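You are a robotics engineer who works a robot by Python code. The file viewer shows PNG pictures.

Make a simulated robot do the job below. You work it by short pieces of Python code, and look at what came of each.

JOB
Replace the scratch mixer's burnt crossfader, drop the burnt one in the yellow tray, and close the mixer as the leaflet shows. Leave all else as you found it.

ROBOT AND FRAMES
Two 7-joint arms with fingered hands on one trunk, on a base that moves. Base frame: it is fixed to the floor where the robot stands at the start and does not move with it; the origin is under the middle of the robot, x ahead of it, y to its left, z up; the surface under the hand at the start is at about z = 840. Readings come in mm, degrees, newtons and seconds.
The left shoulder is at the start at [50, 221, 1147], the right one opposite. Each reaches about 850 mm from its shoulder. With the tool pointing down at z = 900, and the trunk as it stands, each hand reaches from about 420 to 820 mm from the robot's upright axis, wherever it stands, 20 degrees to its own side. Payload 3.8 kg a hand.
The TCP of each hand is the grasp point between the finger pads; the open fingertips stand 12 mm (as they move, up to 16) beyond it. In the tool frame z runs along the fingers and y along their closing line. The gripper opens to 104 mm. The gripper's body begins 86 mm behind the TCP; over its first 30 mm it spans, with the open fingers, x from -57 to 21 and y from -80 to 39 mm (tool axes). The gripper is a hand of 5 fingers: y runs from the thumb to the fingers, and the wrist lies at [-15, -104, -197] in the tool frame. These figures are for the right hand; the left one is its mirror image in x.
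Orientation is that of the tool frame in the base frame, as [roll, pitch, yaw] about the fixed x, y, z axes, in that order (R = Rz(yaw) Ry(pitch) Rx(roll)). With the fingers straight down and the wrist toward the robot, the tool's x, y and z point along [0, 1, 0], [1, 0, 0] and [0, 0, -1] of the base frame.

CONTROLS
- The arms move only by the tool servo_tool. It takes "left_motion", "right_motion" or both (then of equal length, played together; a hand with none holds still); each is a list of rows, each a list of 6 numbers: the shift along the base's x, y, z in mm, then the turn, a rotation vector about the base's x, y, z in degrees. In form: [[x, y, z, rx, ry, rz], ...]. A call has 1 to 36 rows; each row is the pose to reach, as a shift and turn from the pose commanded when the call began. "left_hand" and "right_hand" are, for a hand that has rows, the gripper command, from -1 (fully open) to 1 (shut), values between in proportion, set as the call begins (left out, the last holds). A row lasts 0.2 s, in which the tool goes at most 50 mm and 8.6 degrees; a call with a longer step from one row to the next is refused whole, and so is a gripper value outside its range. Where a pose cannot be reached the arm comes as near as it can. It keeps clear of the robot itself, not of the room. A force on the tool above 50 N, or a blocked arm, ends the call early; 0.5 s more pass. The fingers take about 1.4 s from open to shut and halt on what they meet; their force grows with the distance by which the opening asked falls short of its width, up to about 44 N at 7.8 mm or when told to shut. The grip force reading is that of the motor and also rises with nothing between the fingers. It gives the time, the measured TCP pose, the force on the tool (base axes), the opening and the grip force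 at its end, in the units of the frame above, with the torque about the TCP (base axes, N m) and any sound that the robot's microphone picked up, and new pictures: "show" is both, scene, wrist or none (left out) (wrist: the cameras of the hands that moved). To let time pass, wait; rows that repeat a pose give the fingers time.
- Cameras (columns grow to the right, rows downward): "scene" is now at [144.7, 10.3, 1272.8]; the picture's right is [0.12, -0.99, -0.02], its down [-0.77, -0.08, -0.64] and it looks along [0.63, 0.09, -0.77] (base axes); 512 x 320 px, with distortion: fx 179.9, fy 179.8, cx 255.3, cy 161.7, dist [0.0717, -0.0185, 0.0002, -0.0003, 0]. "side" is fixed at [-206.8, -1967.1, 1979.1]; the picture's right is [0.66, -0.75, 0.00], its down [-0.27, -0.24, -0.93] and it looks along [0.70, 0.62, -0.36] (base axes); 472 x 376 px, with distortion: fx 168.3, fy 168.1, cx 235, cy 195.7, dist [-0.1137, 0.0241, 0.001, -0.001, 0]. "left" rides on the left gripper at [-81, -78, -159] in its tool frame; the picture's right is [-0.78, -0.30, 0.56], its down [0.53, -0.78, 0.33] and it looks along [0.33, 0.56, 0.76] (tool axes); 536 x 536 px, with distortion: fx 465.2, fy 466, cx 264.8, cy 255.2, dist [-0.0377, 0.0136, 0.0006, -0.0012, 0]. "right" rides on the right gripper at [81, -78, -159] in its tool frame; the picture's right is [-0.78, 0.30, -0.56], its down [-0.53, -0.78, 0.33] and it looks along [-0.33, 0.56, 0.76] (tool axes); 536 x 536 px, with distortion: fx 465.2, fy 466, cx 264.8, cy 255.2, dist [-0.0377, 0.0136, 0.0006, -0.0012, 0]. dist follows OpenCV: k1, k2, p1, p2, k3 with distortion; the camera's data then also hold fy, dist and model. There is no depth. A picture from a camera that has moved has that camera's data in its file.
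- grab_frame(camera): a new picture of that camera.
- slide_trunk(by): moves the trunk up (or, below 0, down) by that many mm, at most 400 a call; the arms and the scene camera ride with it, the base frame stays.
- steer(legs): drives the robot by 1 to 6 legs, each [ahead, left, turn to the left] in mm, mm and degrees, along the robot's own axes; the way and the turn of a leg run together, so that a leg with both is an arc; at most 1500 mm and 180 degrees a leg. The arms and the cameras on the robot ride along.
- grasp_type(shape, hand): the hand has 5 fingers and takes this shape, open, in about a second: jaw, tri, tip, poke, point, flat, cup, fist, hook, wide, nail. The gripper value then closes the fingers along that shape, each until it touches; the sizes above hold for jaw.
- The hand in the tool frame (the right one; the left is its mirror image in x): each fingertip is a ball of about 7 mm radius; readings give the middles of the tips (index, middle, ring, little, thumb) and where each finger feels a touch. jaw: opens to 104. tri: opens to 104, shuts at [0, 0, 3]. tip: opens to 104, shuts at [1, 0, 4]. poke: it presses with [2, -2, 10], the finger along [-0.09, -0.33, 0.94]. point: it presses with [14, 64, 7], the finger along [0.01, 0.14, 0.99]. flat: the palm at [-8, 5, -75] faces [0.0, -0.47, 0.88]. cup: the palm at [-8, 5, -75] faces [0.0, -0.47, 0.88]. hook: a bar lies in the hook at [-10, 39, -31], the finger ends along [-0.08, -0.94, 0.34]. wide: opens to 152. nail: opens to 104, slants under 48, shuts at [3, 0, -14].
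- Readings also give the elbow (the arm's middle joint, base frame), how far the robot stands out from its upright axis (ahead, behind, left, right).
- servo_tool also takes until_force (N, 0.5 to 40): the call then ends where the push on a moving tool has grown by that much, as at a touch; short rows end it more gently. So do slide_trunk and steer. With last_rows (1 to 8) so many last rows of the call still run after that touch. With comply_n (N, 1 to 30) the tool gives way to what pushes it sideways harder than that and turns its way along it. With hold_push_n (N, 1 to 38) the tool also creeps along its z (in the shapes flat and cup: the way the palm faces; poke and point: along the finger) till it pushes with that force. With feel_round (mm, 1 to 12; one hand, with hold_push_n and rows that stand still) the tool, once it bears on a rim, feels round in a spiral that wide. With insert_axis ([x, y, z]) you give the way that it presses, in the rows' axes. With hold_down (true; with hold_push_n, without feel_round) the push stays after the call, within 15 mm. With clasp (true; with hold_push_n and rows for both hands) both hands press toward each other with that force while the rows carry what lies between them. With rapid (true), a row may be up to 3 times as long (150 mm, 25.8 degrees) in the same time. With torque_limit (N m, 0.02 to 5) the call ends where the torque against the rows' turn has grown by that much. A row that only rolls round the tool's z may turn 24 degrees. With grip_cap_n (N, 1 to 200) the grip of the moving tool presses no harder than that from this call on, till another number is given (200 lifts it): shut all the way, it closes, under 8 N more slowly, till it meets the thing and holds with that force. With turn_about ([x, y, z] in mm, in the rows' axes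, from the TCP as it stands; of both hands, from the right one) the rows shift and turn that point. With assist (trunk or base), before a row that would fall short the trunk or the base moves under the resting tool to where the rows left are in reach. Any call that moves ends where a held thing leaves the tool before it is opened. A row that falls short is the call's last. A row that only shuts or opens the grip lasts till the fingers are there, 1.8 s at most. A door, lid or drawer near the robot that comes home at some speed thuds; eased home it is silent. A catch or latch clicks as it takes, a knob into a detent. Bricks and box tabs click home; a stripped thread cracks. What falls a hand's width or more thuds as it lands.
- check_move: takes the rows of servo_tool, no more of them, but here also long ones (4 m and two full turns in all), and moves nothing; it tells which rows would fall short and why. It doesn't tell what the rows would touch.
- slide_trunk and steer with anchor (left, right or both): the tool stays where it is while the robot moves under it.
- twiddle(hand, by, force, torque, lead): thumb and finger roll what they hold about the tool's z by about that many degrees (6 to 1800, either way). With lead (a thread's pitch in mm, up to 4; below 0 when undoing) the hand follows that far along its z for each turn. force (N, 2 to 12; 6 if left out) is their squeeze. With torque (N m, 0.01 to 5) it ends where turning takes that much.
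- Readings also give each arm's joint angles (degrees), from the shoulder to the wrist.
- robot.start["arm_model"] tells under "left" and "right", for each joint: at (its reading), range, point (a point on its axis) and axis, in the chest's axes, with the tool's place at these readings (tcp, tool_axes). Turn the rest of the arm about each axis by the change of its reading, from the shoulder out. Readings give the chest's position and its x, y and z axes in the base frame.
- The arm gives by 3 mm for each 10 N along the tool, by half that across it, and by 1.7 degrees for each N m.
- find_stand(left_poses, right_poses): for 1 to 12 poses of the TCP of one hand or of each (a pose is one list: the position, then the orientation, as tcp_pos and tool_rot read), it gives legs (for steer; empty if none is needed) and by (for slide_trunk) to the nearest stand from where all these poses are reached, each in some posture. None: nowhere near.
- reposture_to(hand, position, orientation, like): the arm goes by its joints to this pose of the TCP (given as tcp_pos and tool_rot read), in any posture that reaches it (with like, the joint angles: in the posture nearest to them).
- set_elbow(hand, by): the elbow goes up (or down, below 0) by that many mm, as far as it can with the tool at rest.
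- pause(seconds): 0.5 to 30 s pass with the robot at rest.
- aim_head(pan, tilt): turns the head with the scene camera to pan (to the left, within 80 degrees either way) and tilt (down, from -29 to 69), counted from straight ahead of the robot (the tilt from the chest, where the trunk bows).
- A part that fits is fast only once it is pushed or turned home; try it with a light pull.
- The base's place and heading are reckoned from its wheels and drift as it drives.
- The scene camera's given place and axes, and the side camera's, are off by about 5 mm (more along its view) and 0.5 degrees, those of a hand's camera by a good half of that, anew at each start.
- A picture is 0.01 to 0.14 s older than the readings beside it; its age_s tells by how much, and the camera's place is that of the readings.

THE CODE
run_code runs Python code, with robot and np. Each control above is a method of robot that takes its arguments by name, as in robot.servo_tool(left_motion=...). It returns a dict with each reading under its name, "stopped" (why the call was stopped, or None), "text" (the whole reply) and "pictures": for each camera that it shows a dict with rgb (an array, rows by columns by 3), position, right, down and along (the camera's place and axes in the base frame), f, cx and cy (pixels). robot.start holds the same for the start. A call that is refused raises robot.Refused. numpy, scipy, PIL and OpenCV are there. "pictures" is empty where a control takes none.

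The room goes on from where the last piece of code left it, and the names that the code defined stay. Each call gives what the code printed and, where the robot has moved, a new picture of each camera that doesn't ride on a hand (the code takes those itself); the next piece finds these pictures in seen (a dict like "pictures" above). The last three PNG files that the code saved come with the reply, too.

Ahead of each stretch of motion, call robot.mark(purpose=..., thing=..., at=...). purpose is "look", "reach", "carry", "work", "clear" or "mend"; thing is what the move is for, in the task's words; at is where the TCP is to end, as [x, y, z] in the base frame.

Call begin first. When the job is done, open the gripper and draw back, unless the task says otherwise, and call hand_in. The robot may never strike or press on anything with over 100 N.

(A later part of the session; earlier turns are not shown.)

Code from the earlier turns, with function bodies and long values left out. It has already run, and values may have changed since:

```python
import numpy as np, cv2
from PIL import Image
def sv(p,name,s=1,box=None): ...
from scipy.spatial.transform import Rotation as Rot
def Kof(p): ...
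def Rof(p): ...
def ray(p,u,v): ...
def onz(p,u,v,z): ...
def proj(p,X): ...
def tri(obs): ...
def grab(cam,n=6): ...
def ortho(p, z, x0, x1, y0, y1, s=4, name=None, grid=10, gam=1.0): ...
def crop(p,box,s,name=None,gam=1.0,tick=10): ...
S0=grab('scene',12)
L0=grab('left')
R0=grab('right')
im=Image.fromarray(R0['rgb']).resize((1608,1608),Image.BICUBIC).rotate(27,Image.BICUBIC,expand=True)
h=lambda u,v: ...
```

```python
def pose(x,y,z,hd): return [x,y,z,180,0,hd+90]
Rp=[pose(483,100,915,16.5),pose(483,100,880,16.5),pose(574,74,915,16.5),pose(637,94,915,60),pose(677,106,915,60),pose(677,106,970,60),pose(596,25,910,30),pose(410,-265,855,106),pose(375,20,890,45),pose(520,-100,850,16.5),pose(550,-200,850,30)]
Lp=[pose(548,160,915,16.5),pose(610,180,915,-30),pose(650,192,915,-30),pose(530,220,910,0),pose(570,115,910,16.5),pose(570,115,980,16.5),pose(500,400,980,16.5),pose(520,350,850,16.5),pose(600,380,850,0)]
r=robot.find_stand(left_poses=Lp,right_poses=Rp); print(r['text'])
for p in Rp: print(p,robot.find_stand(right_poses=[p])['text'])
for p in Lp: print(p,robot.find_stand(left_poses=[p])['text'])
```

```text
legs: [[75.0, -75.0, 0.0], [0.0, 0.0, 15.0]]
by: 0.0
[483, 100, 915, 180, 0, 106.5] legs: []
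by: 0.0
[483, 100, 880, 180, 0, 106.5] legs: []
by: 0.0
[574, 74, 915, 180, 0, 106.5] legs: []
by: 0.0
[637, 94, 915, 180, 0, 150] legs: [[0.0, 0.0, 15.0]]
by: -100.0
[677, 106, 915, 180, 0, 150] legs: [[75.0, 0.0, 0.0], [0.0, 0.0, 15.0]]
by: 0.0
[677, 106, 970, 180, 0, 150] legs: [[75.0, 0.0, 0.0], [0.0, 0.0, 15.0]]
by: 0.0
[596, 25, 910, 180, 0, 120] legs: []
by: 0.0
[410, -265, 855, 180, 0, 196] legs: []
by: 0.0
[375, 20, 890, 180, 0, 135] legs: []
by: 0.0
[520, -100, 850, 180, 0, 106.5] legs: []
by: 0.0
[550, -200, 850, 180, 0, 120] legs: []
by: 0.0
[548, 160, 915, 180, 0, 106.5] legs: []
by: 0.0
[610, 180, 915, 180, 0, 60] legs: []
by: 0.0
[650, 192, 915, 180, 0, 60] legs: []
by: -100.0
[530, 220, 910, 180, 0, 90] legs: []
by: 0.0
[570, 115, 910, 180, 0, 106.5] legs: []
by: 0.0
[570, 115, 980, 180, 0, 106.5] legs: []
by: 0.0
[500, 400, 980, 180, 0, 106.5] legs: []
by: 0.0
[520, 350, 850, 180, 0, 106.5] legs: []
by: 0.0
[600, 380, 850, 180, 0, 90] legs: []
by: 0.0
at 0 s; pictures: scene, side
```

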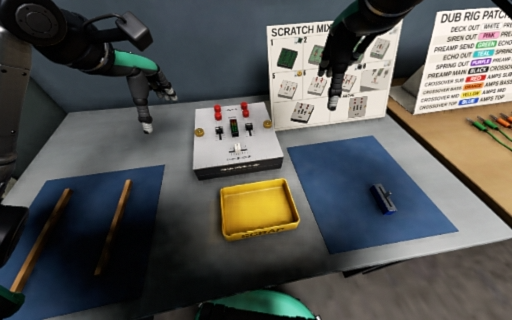

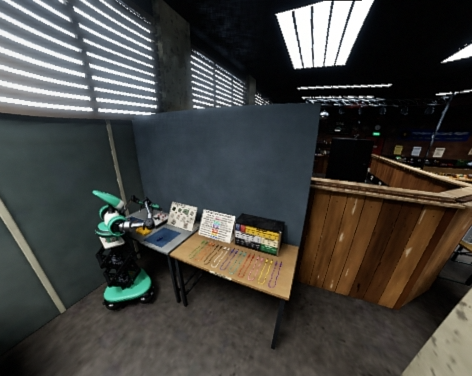

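```python
from scipy.optimize import least_squares
AM=robot.start['arm_model']
def fk(hand,q,full=False):
    m=AM[hand]; R=np.eye(3); t=np.zeros(3); pts=[]
    for i in range(7):
        a=np.array(m['axis'][i]);a=a/np.linalg.norm(a);p=np.array(m['point'][i])
        pts.append(R@p+t)
        Ri=Rot.from_rotvec(a*np.radians(q[i]-m['at'][i])).as_matrix()
        t=t+R@(p-Ri@p); R=R@Ri
    P=R@np.array(m['tcp'])+t; T=R@np.array(m['tool_axes']).T
    return (P,T,pts) if full else (P,T)
def Rh(hd): return Rot.from_euler('xyz',[180,0,hd+90],degrees=True).as_matrix()
CH0=(np.array(robot.start['chest position']),np.array(robot.start['chest axes']).T)
def ik(hand,P,T,q0,ch=CH0,w=0.02):
    Pc=ch[1].T@(np.array(P)-ch[0]); Tc=ch[1].T@T
    rg=np.array(AM[hand]['range'])
    def f(q):
        p,t=fk(hand,q); return np.r_[p-Pc,Rot.from_matrix(t@Tc.T).as_rotvec()*300,w*(q-q0)]
    s=least_squares(f,np.clip(q0,rg[:,0]+.1,rg[:,1]-.1),bounds=(rg[:,0],rg[:,1]))
    e=f(s.x); return s.x,np.linalg.norm(e[:3]),np.degrees(np.linalg.norm(e[3:6])/300)
for hand,ps in (('right',Rp),('left',Lp)):
    q0=np.array(AM[hand]['at'])
    for p in ps:
        q,e,a=ik(hand,p[:3],Rh(p[5]-90),q0)
        P,T,pts=fk(hand,q,True)
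        print(hand,p[:3],p[5]-90,q.round(),round(e,1),round(a,1),'elbow',(CH0[1]@pts[3]+CH0[0]).round(),'wr',(CH0[1]@pts[5]+CH0[0]).round())
for hand in AM:
    P,T,pts=fk(hand,AM[hand]['at'],True); print([ (T.T@(p-P)).round() for p in pts[4:]], T.T@np.array(AM[hand]['axis'][6]))
```

```text
right [483, 100, 915] 16.5 [  81.   14.  -79.  102. -139.   85. -113.] 0.0 0.0 elbow [ 328. -265. 1065.] wr [ 387.   56. 1112.]
right [483, 100, 880] 16.5 [  77.   15.  -81.  101. -143.   82. -113.] 0.0 0.0 elbow [ 323. -266. 1048.] wr [ 387.   56. 1077.]
right [574, 74, 915] 16.5 [  82.   14.  -76.   85. -136.   75. -127.] 0.0 0.0 elbow [ 331. -262. 1072.] wr [ 478.   30. 1112.]
right [637, 94, 915] 60 [ 103.   11. -105.   70.  -90.   40. -172.] 29.5 8.6 elbow [ 341. -250. 1164.] wr [ 540.    6. 1106.]
right [677, 106, 915] 60 [ 103.    7. -106.   63.  -90.   38. -172.] 43.2 11.9 elbow [ 343. -227. 1161.] wr [ 555.   18. 1102.]
right [677, 106, 970] 60 [ 105.    8. -100.   64.  -90.   44. -172.] 44.9 12.2 elbow [ 341. -233. 1178.] wr [ 553.   18. 1154.]
right [596, 25, 910] 30 [  79.   22.  -72.   85. -127.   67. -149.] 0.0 0.0 elbow [ 319. -303. 1065.] wr [ 513.  -40. 1107.]
right [410, -265, 855] 106 [ 123.   52. -147.  131. -132.   24. -172.] 148.5 29.6 elbow [ 234. -441. 1204.] wr [ 324. -199.  999.]
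right [375, 20, 890] 45 [  72.   41.  -78.  131. -134.   72. -136.] 0.0 0.0 elbow [ 268. -388. 1045.] wr [ 312.  -65. 1087.]
right [520, -100, 850] 16.5 [  69.   48.  -74.  112. -138.   66. -129.] 0.0 0.0 elbow [ 243. -419. 1049.] wr [ 424. -144. 1047.]
right [550, -200, 850] 30 [  66.   60.  -67.  103. -115.   52. -166.] 0.0 0.0 elbow [ 201. -458. 1065.] wr [ 467. -265. 1047.]
left [548, 160, 915] 16.5 [  47.   28.  -34.  111.   17. -102.   51.] 0.0 0.0 elbow [234. 343. 953.] wr [ 444.  145. 1112.]
left [610, 180, 915] -30 [ 51.  29. -25.  90.  47. -82.  -5.] 0.0 0.0 elbow [248. 352. 973.] wr [ 527.  245. 1112.]
left [650, 192, 915] -30 [ 57.  25. -25.  78.  46. -79. -11.] 0.0 0.0 elbow [271. 335. 990.] wr [ 567.  257. 1112.]
left [530, 220, 910] 0 [ 36.  39. -22. 116.  32. -90.  33.] 0.0 0.0 elbow [184. 399. 955.] wr [ 426.  235. 1107.]
left [570, 115, 910] 16.5 [  51.   21.  -39.  102.   13. -101.   53.] 0.0 0.0 elbow [258. 307. 958.] wr [ 466.  100. 1107.]
left [570, 115, 980] 16.5 [  60.   19.  -38.  103.   18. -109.   52.] 0.0 0.0 elbow [285. 302. 990.] wr [ 466.  100. 1177.]
left [500, 400, 980] 16.5 [ 27.  51.   6. 115.  41. -97.  28.] 0.0 0.0 elbow [137. 450. 984.] wr [ 396.  385. 1177.]
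left [520, 350, 850] 16.5 [ 19.  47.  -7. 112.  29. -80.  37.] 0.0 0.0 elbow [116. 432. 952.] wr [ 416.  335. 1047.]
left [600, 380, 850] 0 [ 36.  43. -12.  88.  42. -71.   8.] 0.0 0.0 elbow [177. 417. 968.] wr [ 496.  395. 1047.]
[array([ 133., -201.,  -34.]), array([  15., -104., -197.]), array([  15.,  -71., -153.])] [-2.8740000e-05 -6.0185465e-01 -7.9865433e-01]
[array([-209., -146.,  -96.]), array([ -15., -105., -197.]), array([ -15.,  -71., -153.])] [-4.1420000e-05  6.0184074e-01  7.9861236e-01]
at 0 s; pictures: none, as the robot has not moved
```

```python
ST=dict(robot.start)
def cur(hand):
    return np.array(ST[hand+'_tcp_pos'],float),Rot.from_euler('xyz',ST[hand+'_tool_rot'],degrees=True).as_matrix()
def rowto(P0,T0,P,T): return list(np.array(P,float)-P0)+list(np.degrees(Rot.from_matrix(T@T0.T).as_rotvec()))
def chk(hand,ps):
    P0,T0=cur(hand); rows=[[float(x) for x in rowto(P0,T0,p[:3],Rh(p[3]))] for p in ps]
    r=robot.check_move(**{hand+'_motion':rows}); print(r['text']); return r
chk('left',[(548,160,915,16.5),(520,350,850,16.5),(610,180,915,-30),(650,192,915,-30),(650,192,970,-30),(637,94,915,-30),(677,106,915,-30),(677,106,970,-30),(677,106,915,-45),(600,380,850,-30),(530,220,910,0),(570,115,910,16.5),(570,115,980,16.5),(500,400,980,16.5)])
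print('---')
chk('right',[(483,100,915,16.5),(480,-120,850,16.5),(574,74,915,16.5),(596,25,910,16.5),(637,94,915,40),(677,106,915,40),(677,106,915,-15),(483,100,880,16.5),(370,30,900,16.5),(410,-265,950,-40),(410,-265,855,-74),(410,-265,950,-74),(483,100,950,16.5)])
```

```text
every row is in reach
left fingertips at the last pose, as now bent (base frame): [[557.0, 411.0, 977.0], [553.0, 428.0, 976.0], [549.0, 444.0, 980.0], [542.0, 458.0, 999.0], [443.0, 384.0, 978.0]]
---
right hand would fall short: row 6 (row 6: joint 7 at its end (1 is at the shoulder); short by 16.0 mm and 0.0 degrees; another posture of the arm reaches the last pose; with assist the robot looks for a place from which the rows are in reach)
right fingertips at the last pose, as now bent (base frame): [[537.0, 122.0, 948.0], [543.0, 106.0, 947.0], [548.0, 89.0, 951.0], [550.0, 74.0, 970.0], [427.0, 83.0, 949.0]]
at 0 s; pictures: scene, side
```

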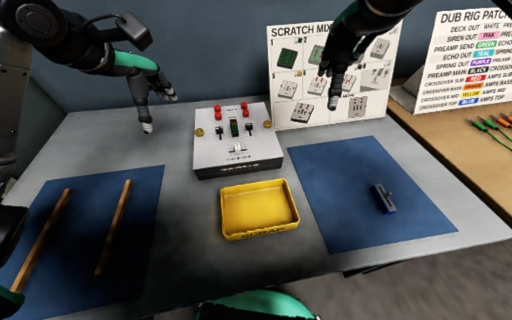

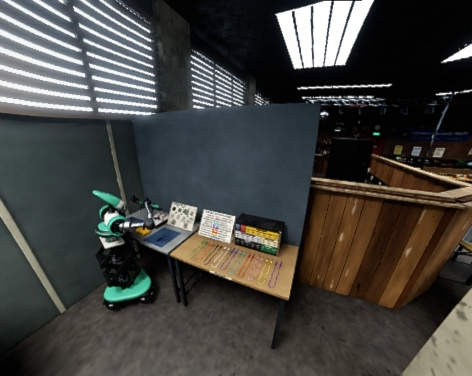

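```python
def upd(r,show=True):
    for k,v in r.items():
        if k not in('pictures',): ST[k]=v
    if show: print(r['text'])
    return r
robot.mark(purpose='reach',thing='white crossfader cap',at=[483,100,920])
upd(robot.grasp_type(shape='tip',hand='right'),False)
upd(robot.grasp_type(shape='tip',hand='left'))
R1=grab('right');L1=grab('left');S1=grab('scene')
sv(R1,'a.png',2);sv(L1,'b.png',2);sv(S1,'c.png',3)
```

```text
clock: 1.8
left_tcp_pos: [463.5, 253.2, 1029.6]
left_tool_rot: [-179.9, 0.0, 90.0]
left_wrist_force: [0.2, -0.3, 0.4]
left_ft_torque: [-0.01, 0.01, -0.05]
left_finger_gap: 103.1
left_finger_force: 0.1
left_shape: tip
left_fingertips: [[-1.0, 58.3, 2.8], [8.9, -4.1, -41.5], [25.3, -8.2, -50.2], [35.9, -9.7, -54.9], [-0.5, -59.0, 2.3]]
left_joint angles: [42.3, 45.6, -8.2, 129.0, 47.6, -108.8, 33.9]
left_elbow: [191.6, 426.1, 993.2]
right_tcp_pos: [488.1, -91.4, 1091.8]
right_tool_rot: [180.0, 0.1, 90.0]
right_wrist_force: [-0.3, -0.1, 0.0]
right_ft_torque: [-0.02, -0.04, -0.02]
right_finger_gap: 103.6
right_finger_force: 0.0
right_shape: tip
right_fingertips: [[1.1, 57.6, 1.7], [-8.4, -4.1, -47.1], [-25.3, -7.0, -55.3], [-36.3, -8.0, -60.6], [0.4, -59.8, 1.6]]
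right_joint angles: [92.3, 38.9, -58.6, 115.9, -118.9, 104.3, -115.9]
right_elbow: [293.5, -385.9, 1134.9]
trunk travel left (down, up): [-225.0, 231.0]
robot x, y, heading: [-2.0, -4.0, -0.0]
stands out: [556.0, 316.0, 506.0, 457.0]
chest position: [10.2, 0.6, 1151.6]
chest axes: [[0.99, 0.0, -0.141], [0.0, 1.0, 0.0], [0.141, 0.0, 0.99]]
head pan, tilt: [6.9, 42.5]
at 2 s; pictures: scene, side, a.png, b.png, c.png
```

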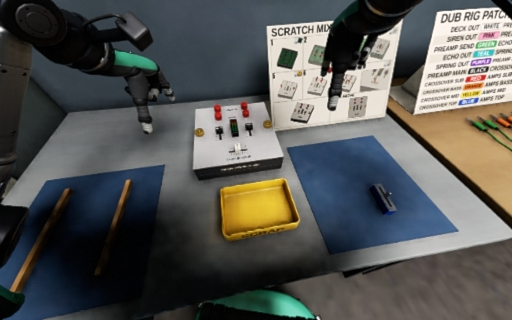

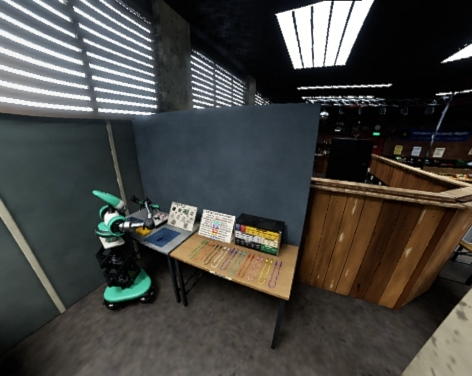

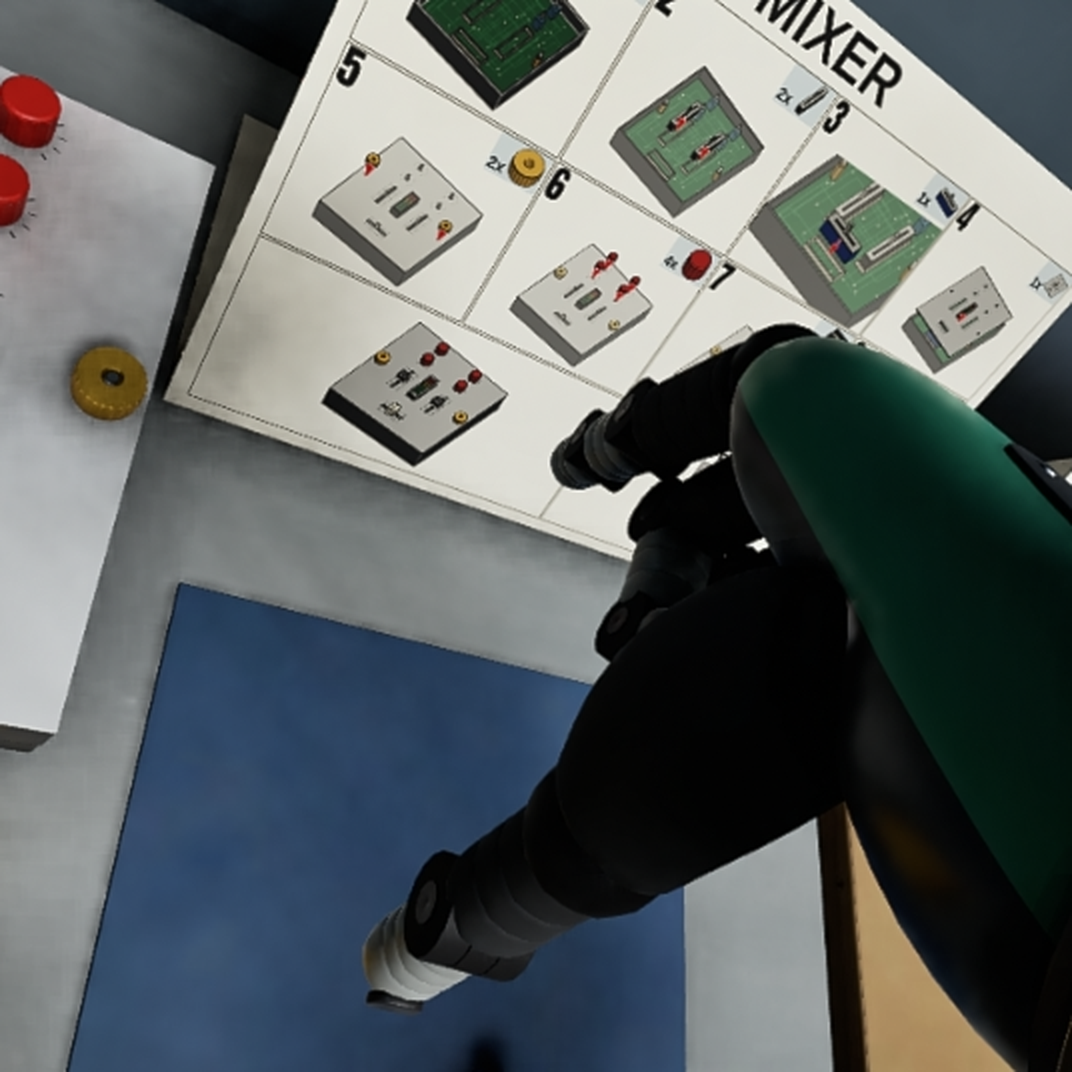

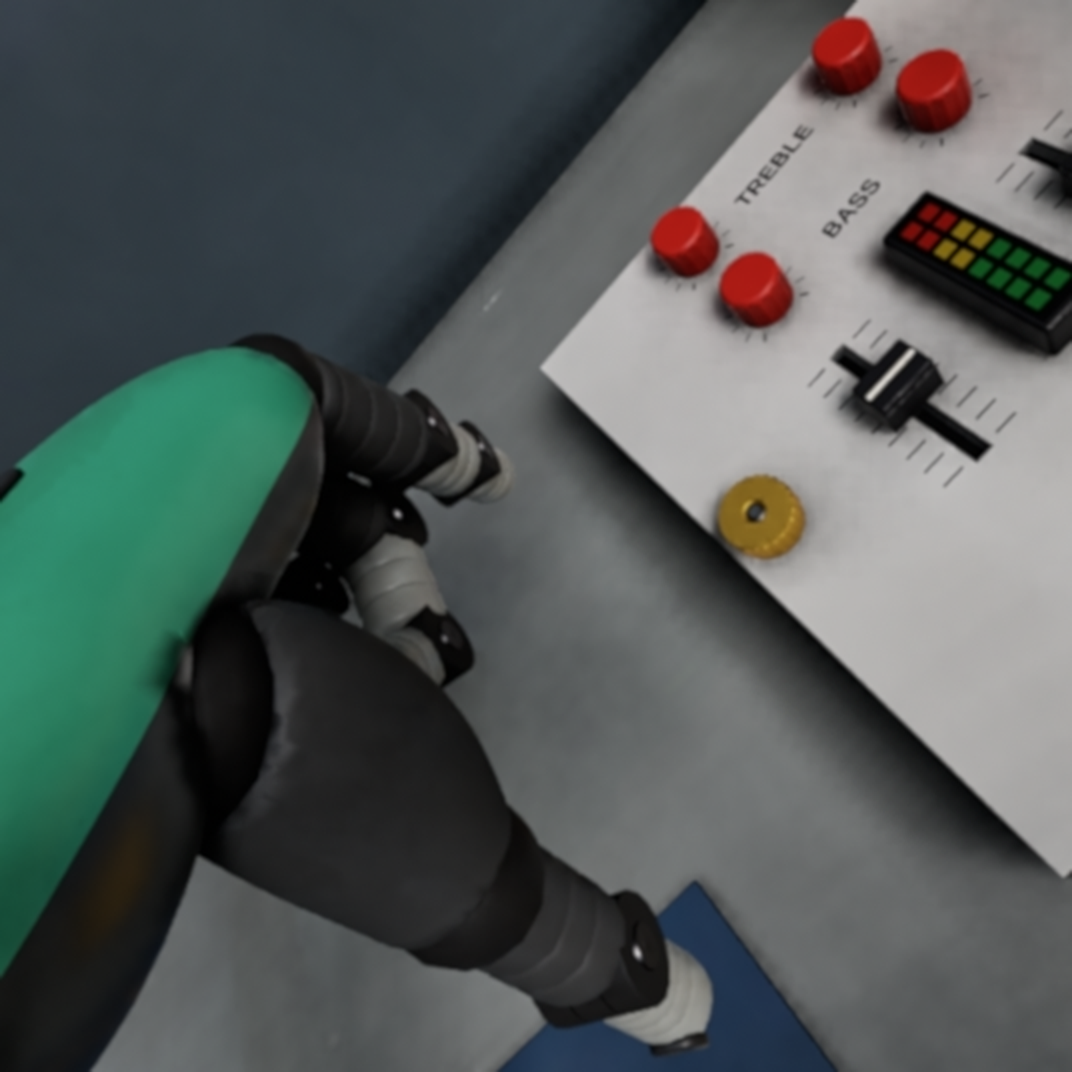

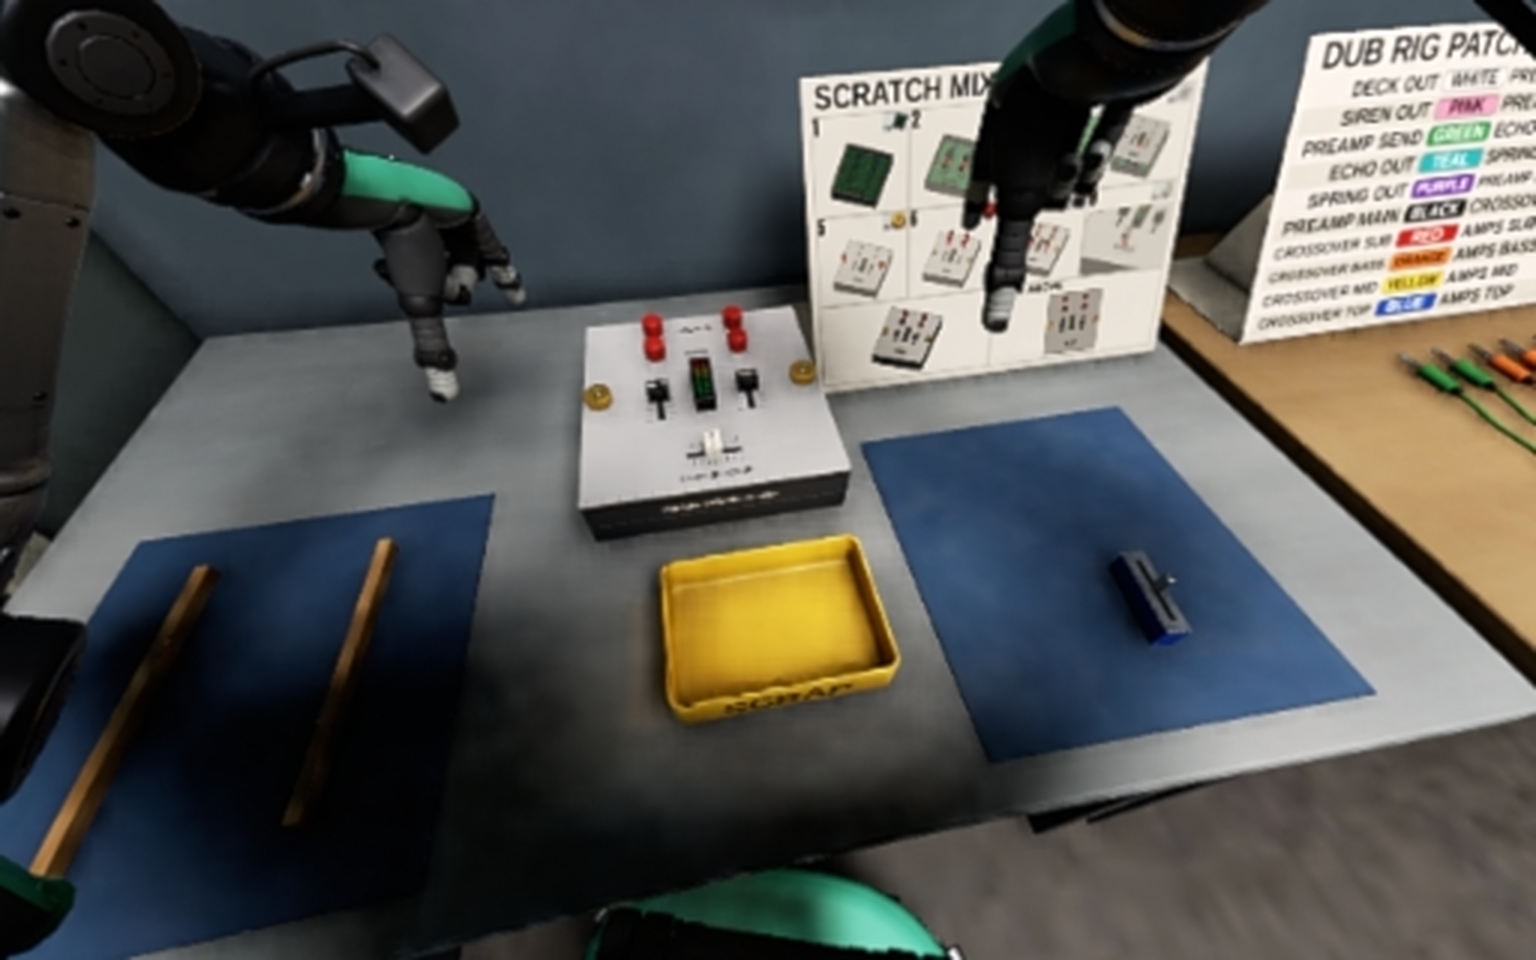

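```python
from scipy.spatial.transform import Slerp
CMD={'left':(np.array([463.6,253.2,1029.6]),Rh(0)),'right':(np.array([488.1,-91.4,1091.8]),Rh(0))}
def gv(gap): return float(np.clip(1-gap/52.,-1,1))
def path(P0,T0,wps,step=40,rstep=7,rnd=25,n=None,ease=True):
    # wps: list of (P,T); corners rounded, eased speed
    Ps=[np.array(P0,float)]+[np.array(w[0],float) for w in wps]; Ts=[T0]+[w[1] for w in wps]
    rv=[np.zeros(3)]+[np.degrees(Rot.from_matrix(T@T0.T).as_rotvec()) for T in Ts[1:]]
    X=[np.r_[p-Ps[0],r] for p,r in zip(Ps,rv)]
    pts=[X[0]]
    for i in range(1,len(X)-1):
        a,b,c=X[i-1],X[i],X[i+1]
        la=max(np.linalg.norm((b-a)[:3]),1e-6);lc=max(np.linalg.norm((c-b)[:3]),1e-6)
        r=min(rnd,la*.45,lc*.45)
        p0=b+(a-b)*r/la;p2=b+(c-b)*r/lc
        for t in np.linspace(0,1,9): pts.append((1-t)**2*p0+2*t*(1-t)*b+t*t*p2)
    pts.append(X[-1]);pts=np.array(pts)
    d=np.diff(pts,axis=0); c=np.maximum(np.linalg.norm(d[:,:3],axis=1)/step,np.linalg.norm(d[:,3:],axis=1)/rstep)+1e-9
    s=np.r_[0,np.cumsum(c)]
    if n is None: n=max(1,int(np.ceil(s[-1]*(1.3 if ease else 1))))
    t=np.arange(1,n+1)/n
    if ease: t=0.45*t+0.55*(3*t**2-2*t**3)
    return [[float(np.interp(x*s[-1],s,pts[:,k])) for k in range(6)] for x in t]
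def TT(h): return Rh(h) if np.isscalar(h) else h
def brief(r,hand):
    ft=r[hand+'_fingertips']
    ex={k:v for k,v in r.items() if any(w in k for w in('sound','touch','mean','felt','feel','heard')) }
    print(hand,'t',r['clock'],'pos',r[hand+'_tcp_pos'],'rot',r[hand+'_tool_rot'],'F',r[hand+'_wrist_force'],'M',r[hand+'_ft_torque'],'gap',r[hand+'_finger_gap'],'gf',r[hand+'_finger_force'],'idx',ft[0],'th',ft[4],'stop',r['stopped'],ex)
    known=('clock','left_','right_','trunk','robot x','stands','chest','head')
    for l in r['text'].split('\n'):
        if not l.startswith(known): print('   >',l)
LOG=[]
def servo(hand,rows,gap=None,g=None,quiet=False,**kw):
    a={hand+'_motion':rows}
    if gap is not None: g=gv(gap)
    if g is not None: a[hand+'_hand']=g
    r=robot.servo_tool(**a,**kw); upd(r,False); LOG.append((hand,rows,g,kw,r['text']))
    P0,T0=CMD[hand]
    if r['stopped'] or any(k in kw for k in('hold_push_n','comply_n')): CMD[hand]=cur(hand)
    else: CMD[hand]=(P0+np.array(rows[-1][:3]),Rot.from_rotvec(np.radians(rows[-1][3:])).as_matrix()@T0)
    if not quiet: brief(r,hand)
    return r
def go(hand,wps,gap=None,g=None,step=40,rnd=25,n=None,ease=True,**kw):
    P0,T0=CMD[hand]
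    w=[(p[:3],TT(p[3]) if len(p)>3 else T0) for p in wps]
    return servo(hand,path(P0,T0,w,step=step,rnd=rnd,n=n,ease=ease),gap,g,**kw)
V={}
def snap(name,hand,n=5):
    p=grab(hand,n); p['hand']=hand; p['tcp']=cur(hand); p['tips']=np.array(ST[hand+'_fingertips']); V[name]=p; return p
for nm,p,hd in(('L0',L0,'left'),('R0',R0,'right')):
    p['hand']=hd;p['tcp']=cur(hd);V[nm]=p
robot.mark(purpose='reach',thing='left black fader cap',at=[548,160,920])
r=go('left',[(546,162,975,16.5)],gap=40)
print(r['text'])
snap('L2','left'); sv(V['L2'],'a.png',2)
```

```text
left t 3.3 pos [544.9, 162.3, 975.0] rot [-179.9, 0.2, 106.5] F [-0.1, 0.4, -0.3] M [-0.01, 0.0, -0.01] gap 33.2 gf 0.1 idx [-1.8, 13.9, 0.5] th [-1.0, -16.6, 0.3] stop None {}
   > left joints allow a turn about the tool's z of: [210.0, -120.0]
clock: 3.3
left_tcp_pos: [544.9, 162.3, 975.0]
left_tool_rot: [-179.9, 0.2, 106.5]
left_wrist_force: [-0.1, 0.4, -0.3]
left_ft_torque: [-0.01, 0.0, -0.01]
left_finger_gap: 33.2
left_finger_force: 0.1
left_shape: tip
left_fingertips: [[-1.8, 13.9, 0.5], [9.0, -3.5, -48.6], [25.2, -7.1, -57.0], [36.7, -8.0, -62.9], [-1.0, -16.6, 0.3]]
left_joint angles: [57.7, 32.2, -37.8, 111.7, 27.0, -107.1, 55.3]
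left_elbow: [260.1, 360.7, 998.4]
right_tcp_pos: [488.4, -91.4, 1091.5]
right_tool_rot: [180.0, 0.1, 90.0]
right_wrist_force: [-0.5, 0.5, 0.3]
right_ft_torque: [-0.04, -0.02, 0.04]
right_finger_gap: 103.6
right_finger_force: 0.0
right_shape: tip
right_fingertips: [[1.1, 57.6, 1.7], [-8.4, -4.1, -47.1], [-25.3, -7.0, -55.3], [-36.0, -7.8, -62.2], [0.4, -59.8, 1.6]]
right_joint angles: [92.2, 38.9, -58.6, 115.9, -118.9, 104.3, -115.9]
right_elbow: [293.5, -385.9, 1134.9]
left joints allow a turn about the tool's z of: [210.0, -120.0]
trunk travel left (down, up): [-225.0, 231.0]
robot x, y, heading: [-2.0, -4.0, -0.0]
stands out: [593.0, 316.0, 437.0, 457.0]
chest position: [10.2, 0.6, 1151.7]
chest axes: [[0.99, 0.0001, -0.1409], [-0.0001, 1.0, 0.0], [0.1409, 0.0, 0.99]]
head pan, tilt: [6.9, 42.5]
at 3 s; pictures: scene, side, a.png
```

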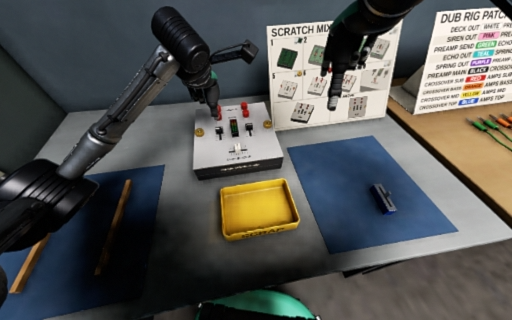

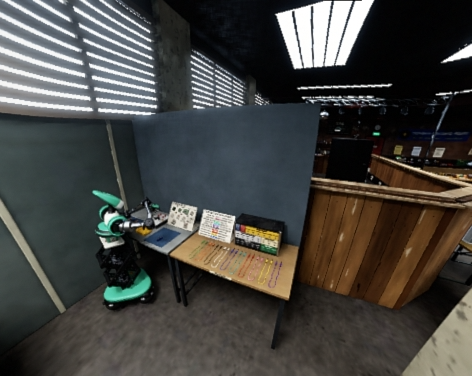

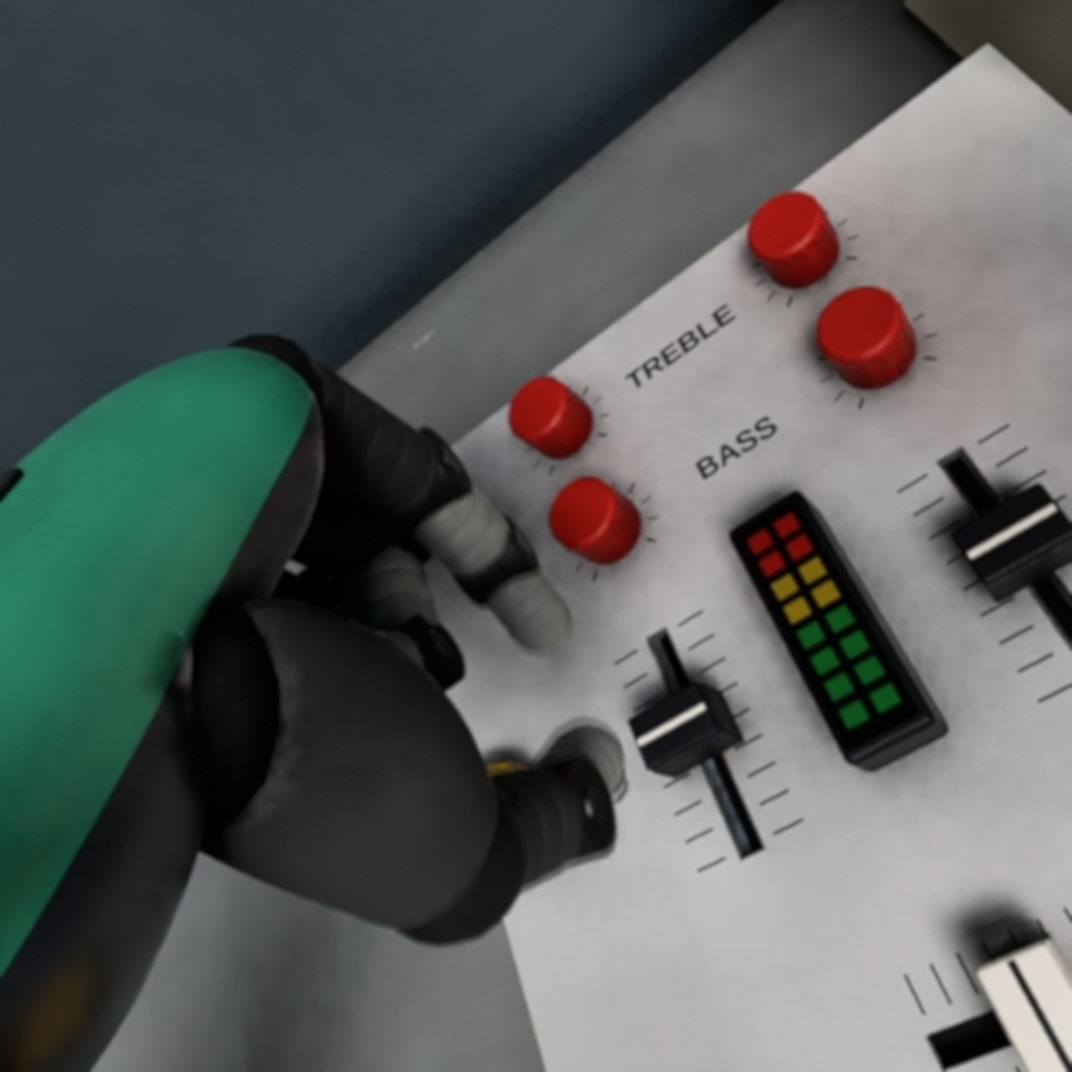

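```python
r=upd(robot.pause(seconds=0.5),False); brief(r,'left')
snap('L2','left'); sv(V['L2'],'a.png',2)
ortho(V['L2'],905,460,720,20,260,4,'b.png',20)
ortho(V['L0'],905,460,720,20,260,4,'c.png',20)
```

```text
left t 3.9 pos [544.9, 162.6, 974.6] rot [-180.0, 0.2, 106.4] F [-0.3, -0.3, -1.0] M [-0.01, 0.03, -0.04] gap 37.9 gf 0.1 idx [0.7, 26.9, 3.6] th [0.2, -27.3, 3.2] stop None {'left_mean force': [0.1, -0.37, 0.29], 'right_mean force': [-0.37, 0.18, 0.06]}
at 4 s; pictures: scene, side, a.png, b.png, c.png
```

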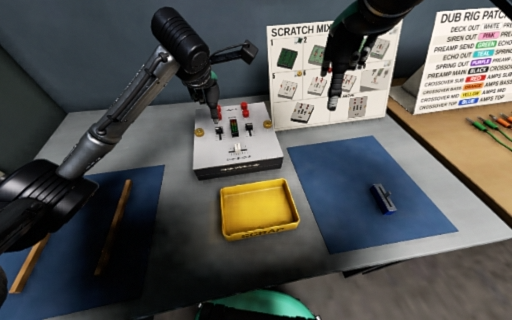

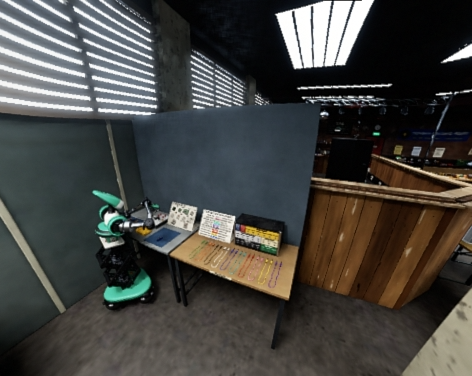

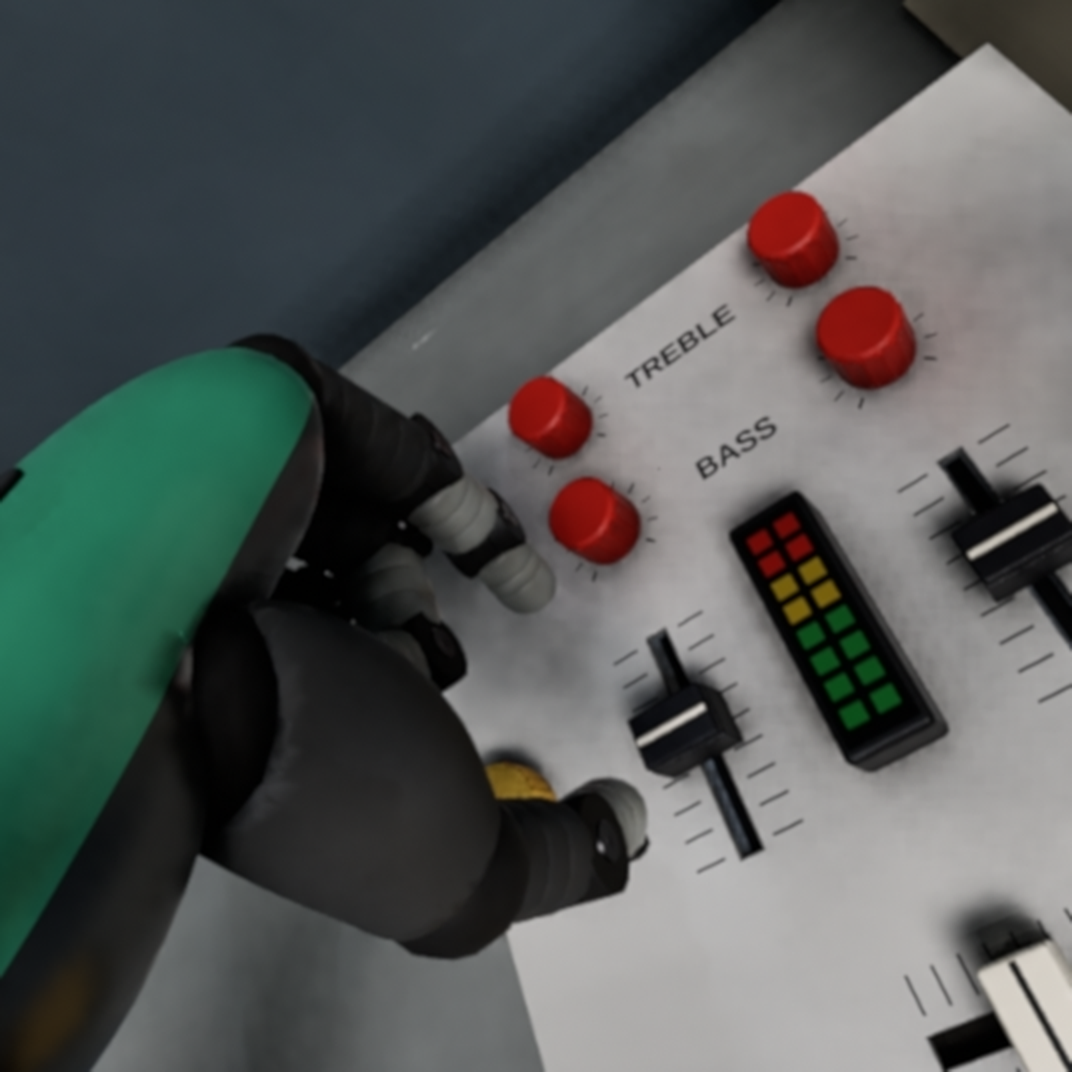

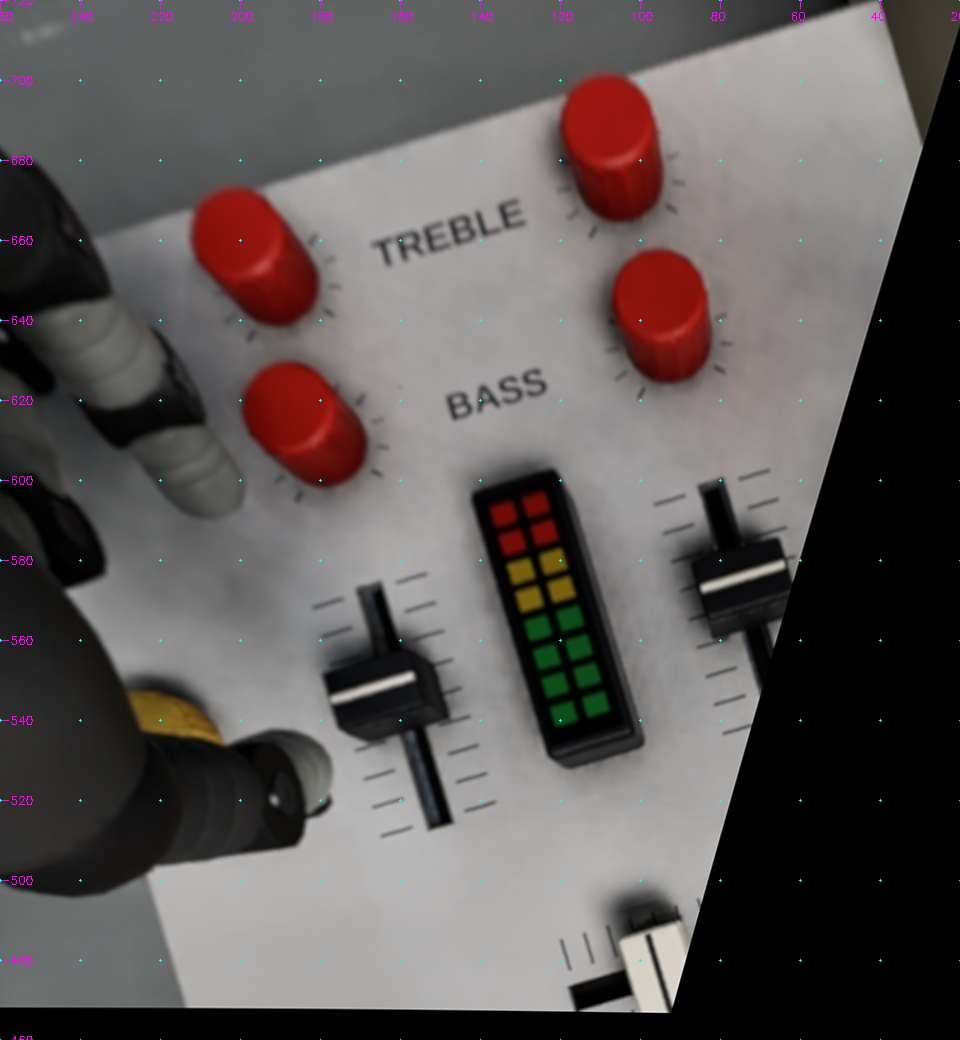

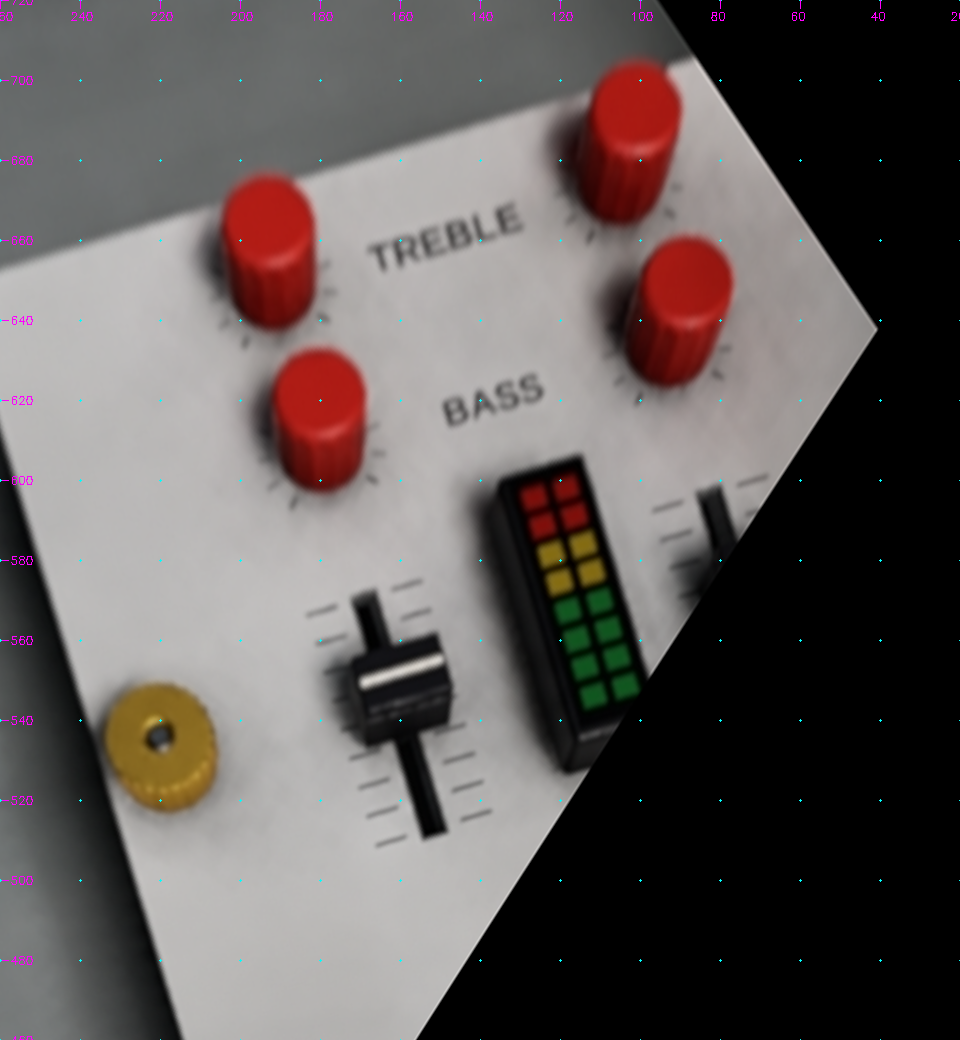

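```python
def tipsov(p,box=(200,220,400,480),s=4,name=None):
    im=crop(p,box,s,gam=0.8)
    P,T=p['tcp']
    for t in p['tips'][[0,4]]:
        X=P+T@t; uv=proj(p,X)[0]; d=(X-p['position'])@p['along']
        c=((uv-np.array(box[:2]))*s)
        cv2.circle(im,(int(c[0]),int(c[1])),int(7*p['f']/d*s),(0,255,0),1); cv2.circle(im,(int(c[0]),int(c[1])),2,(0,255,0),-1)
    if name: Image.fromarray(im).save(name)
    return im
tipsov(V['L2'],name='a.png')
L1['tcp']=V['L0']['tcp'];L1['tips']=np.array([[-1.0, 58.3, 2.8], [8.9, -4.1, -41.5], [25.3, -8.2, -50.2], [35.9, -9.7, -54.9], [-0.5, -59.0, 2.3]])
tipsov(L1,(180,190,400,536),3,'b.png')
R1['tcp']=V['R0']['tcp'];R1['tips']=np.array([[1.1, 57.6, 1.7], [-8.4, -4.1, -47.1], [-25.3, -7.0, -55.3], [-36.3, -8.0, -60.6], [0.4, -59.8, 1.6]])
tipsov(R1,(140,190,360,536),3,'c.png')
for k in('L0','L2'):
    p=V[k];P,T=p['tcp'];print(T.T@(p['position']-P),(Rof(p)@T).round(4))
```

```text
[ -79.5         -80.4759888  -158.05978371] [[-0.7759 -0.2948  0.5577]
 [ 0.5347 -0.7765  0.3334]
 [ 0.3348  0.5569  0.7601]]
[ -80.24877153  -78.07868576 -157.7208404 ] [[-0.7765 -0.2953  0.5568]
 [ 0.5346 -0.7764  0.3337]
 [ 0.3337  0.5567  0.7607]]
at 4 s; pictures: a.png, b.png, c.png
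```

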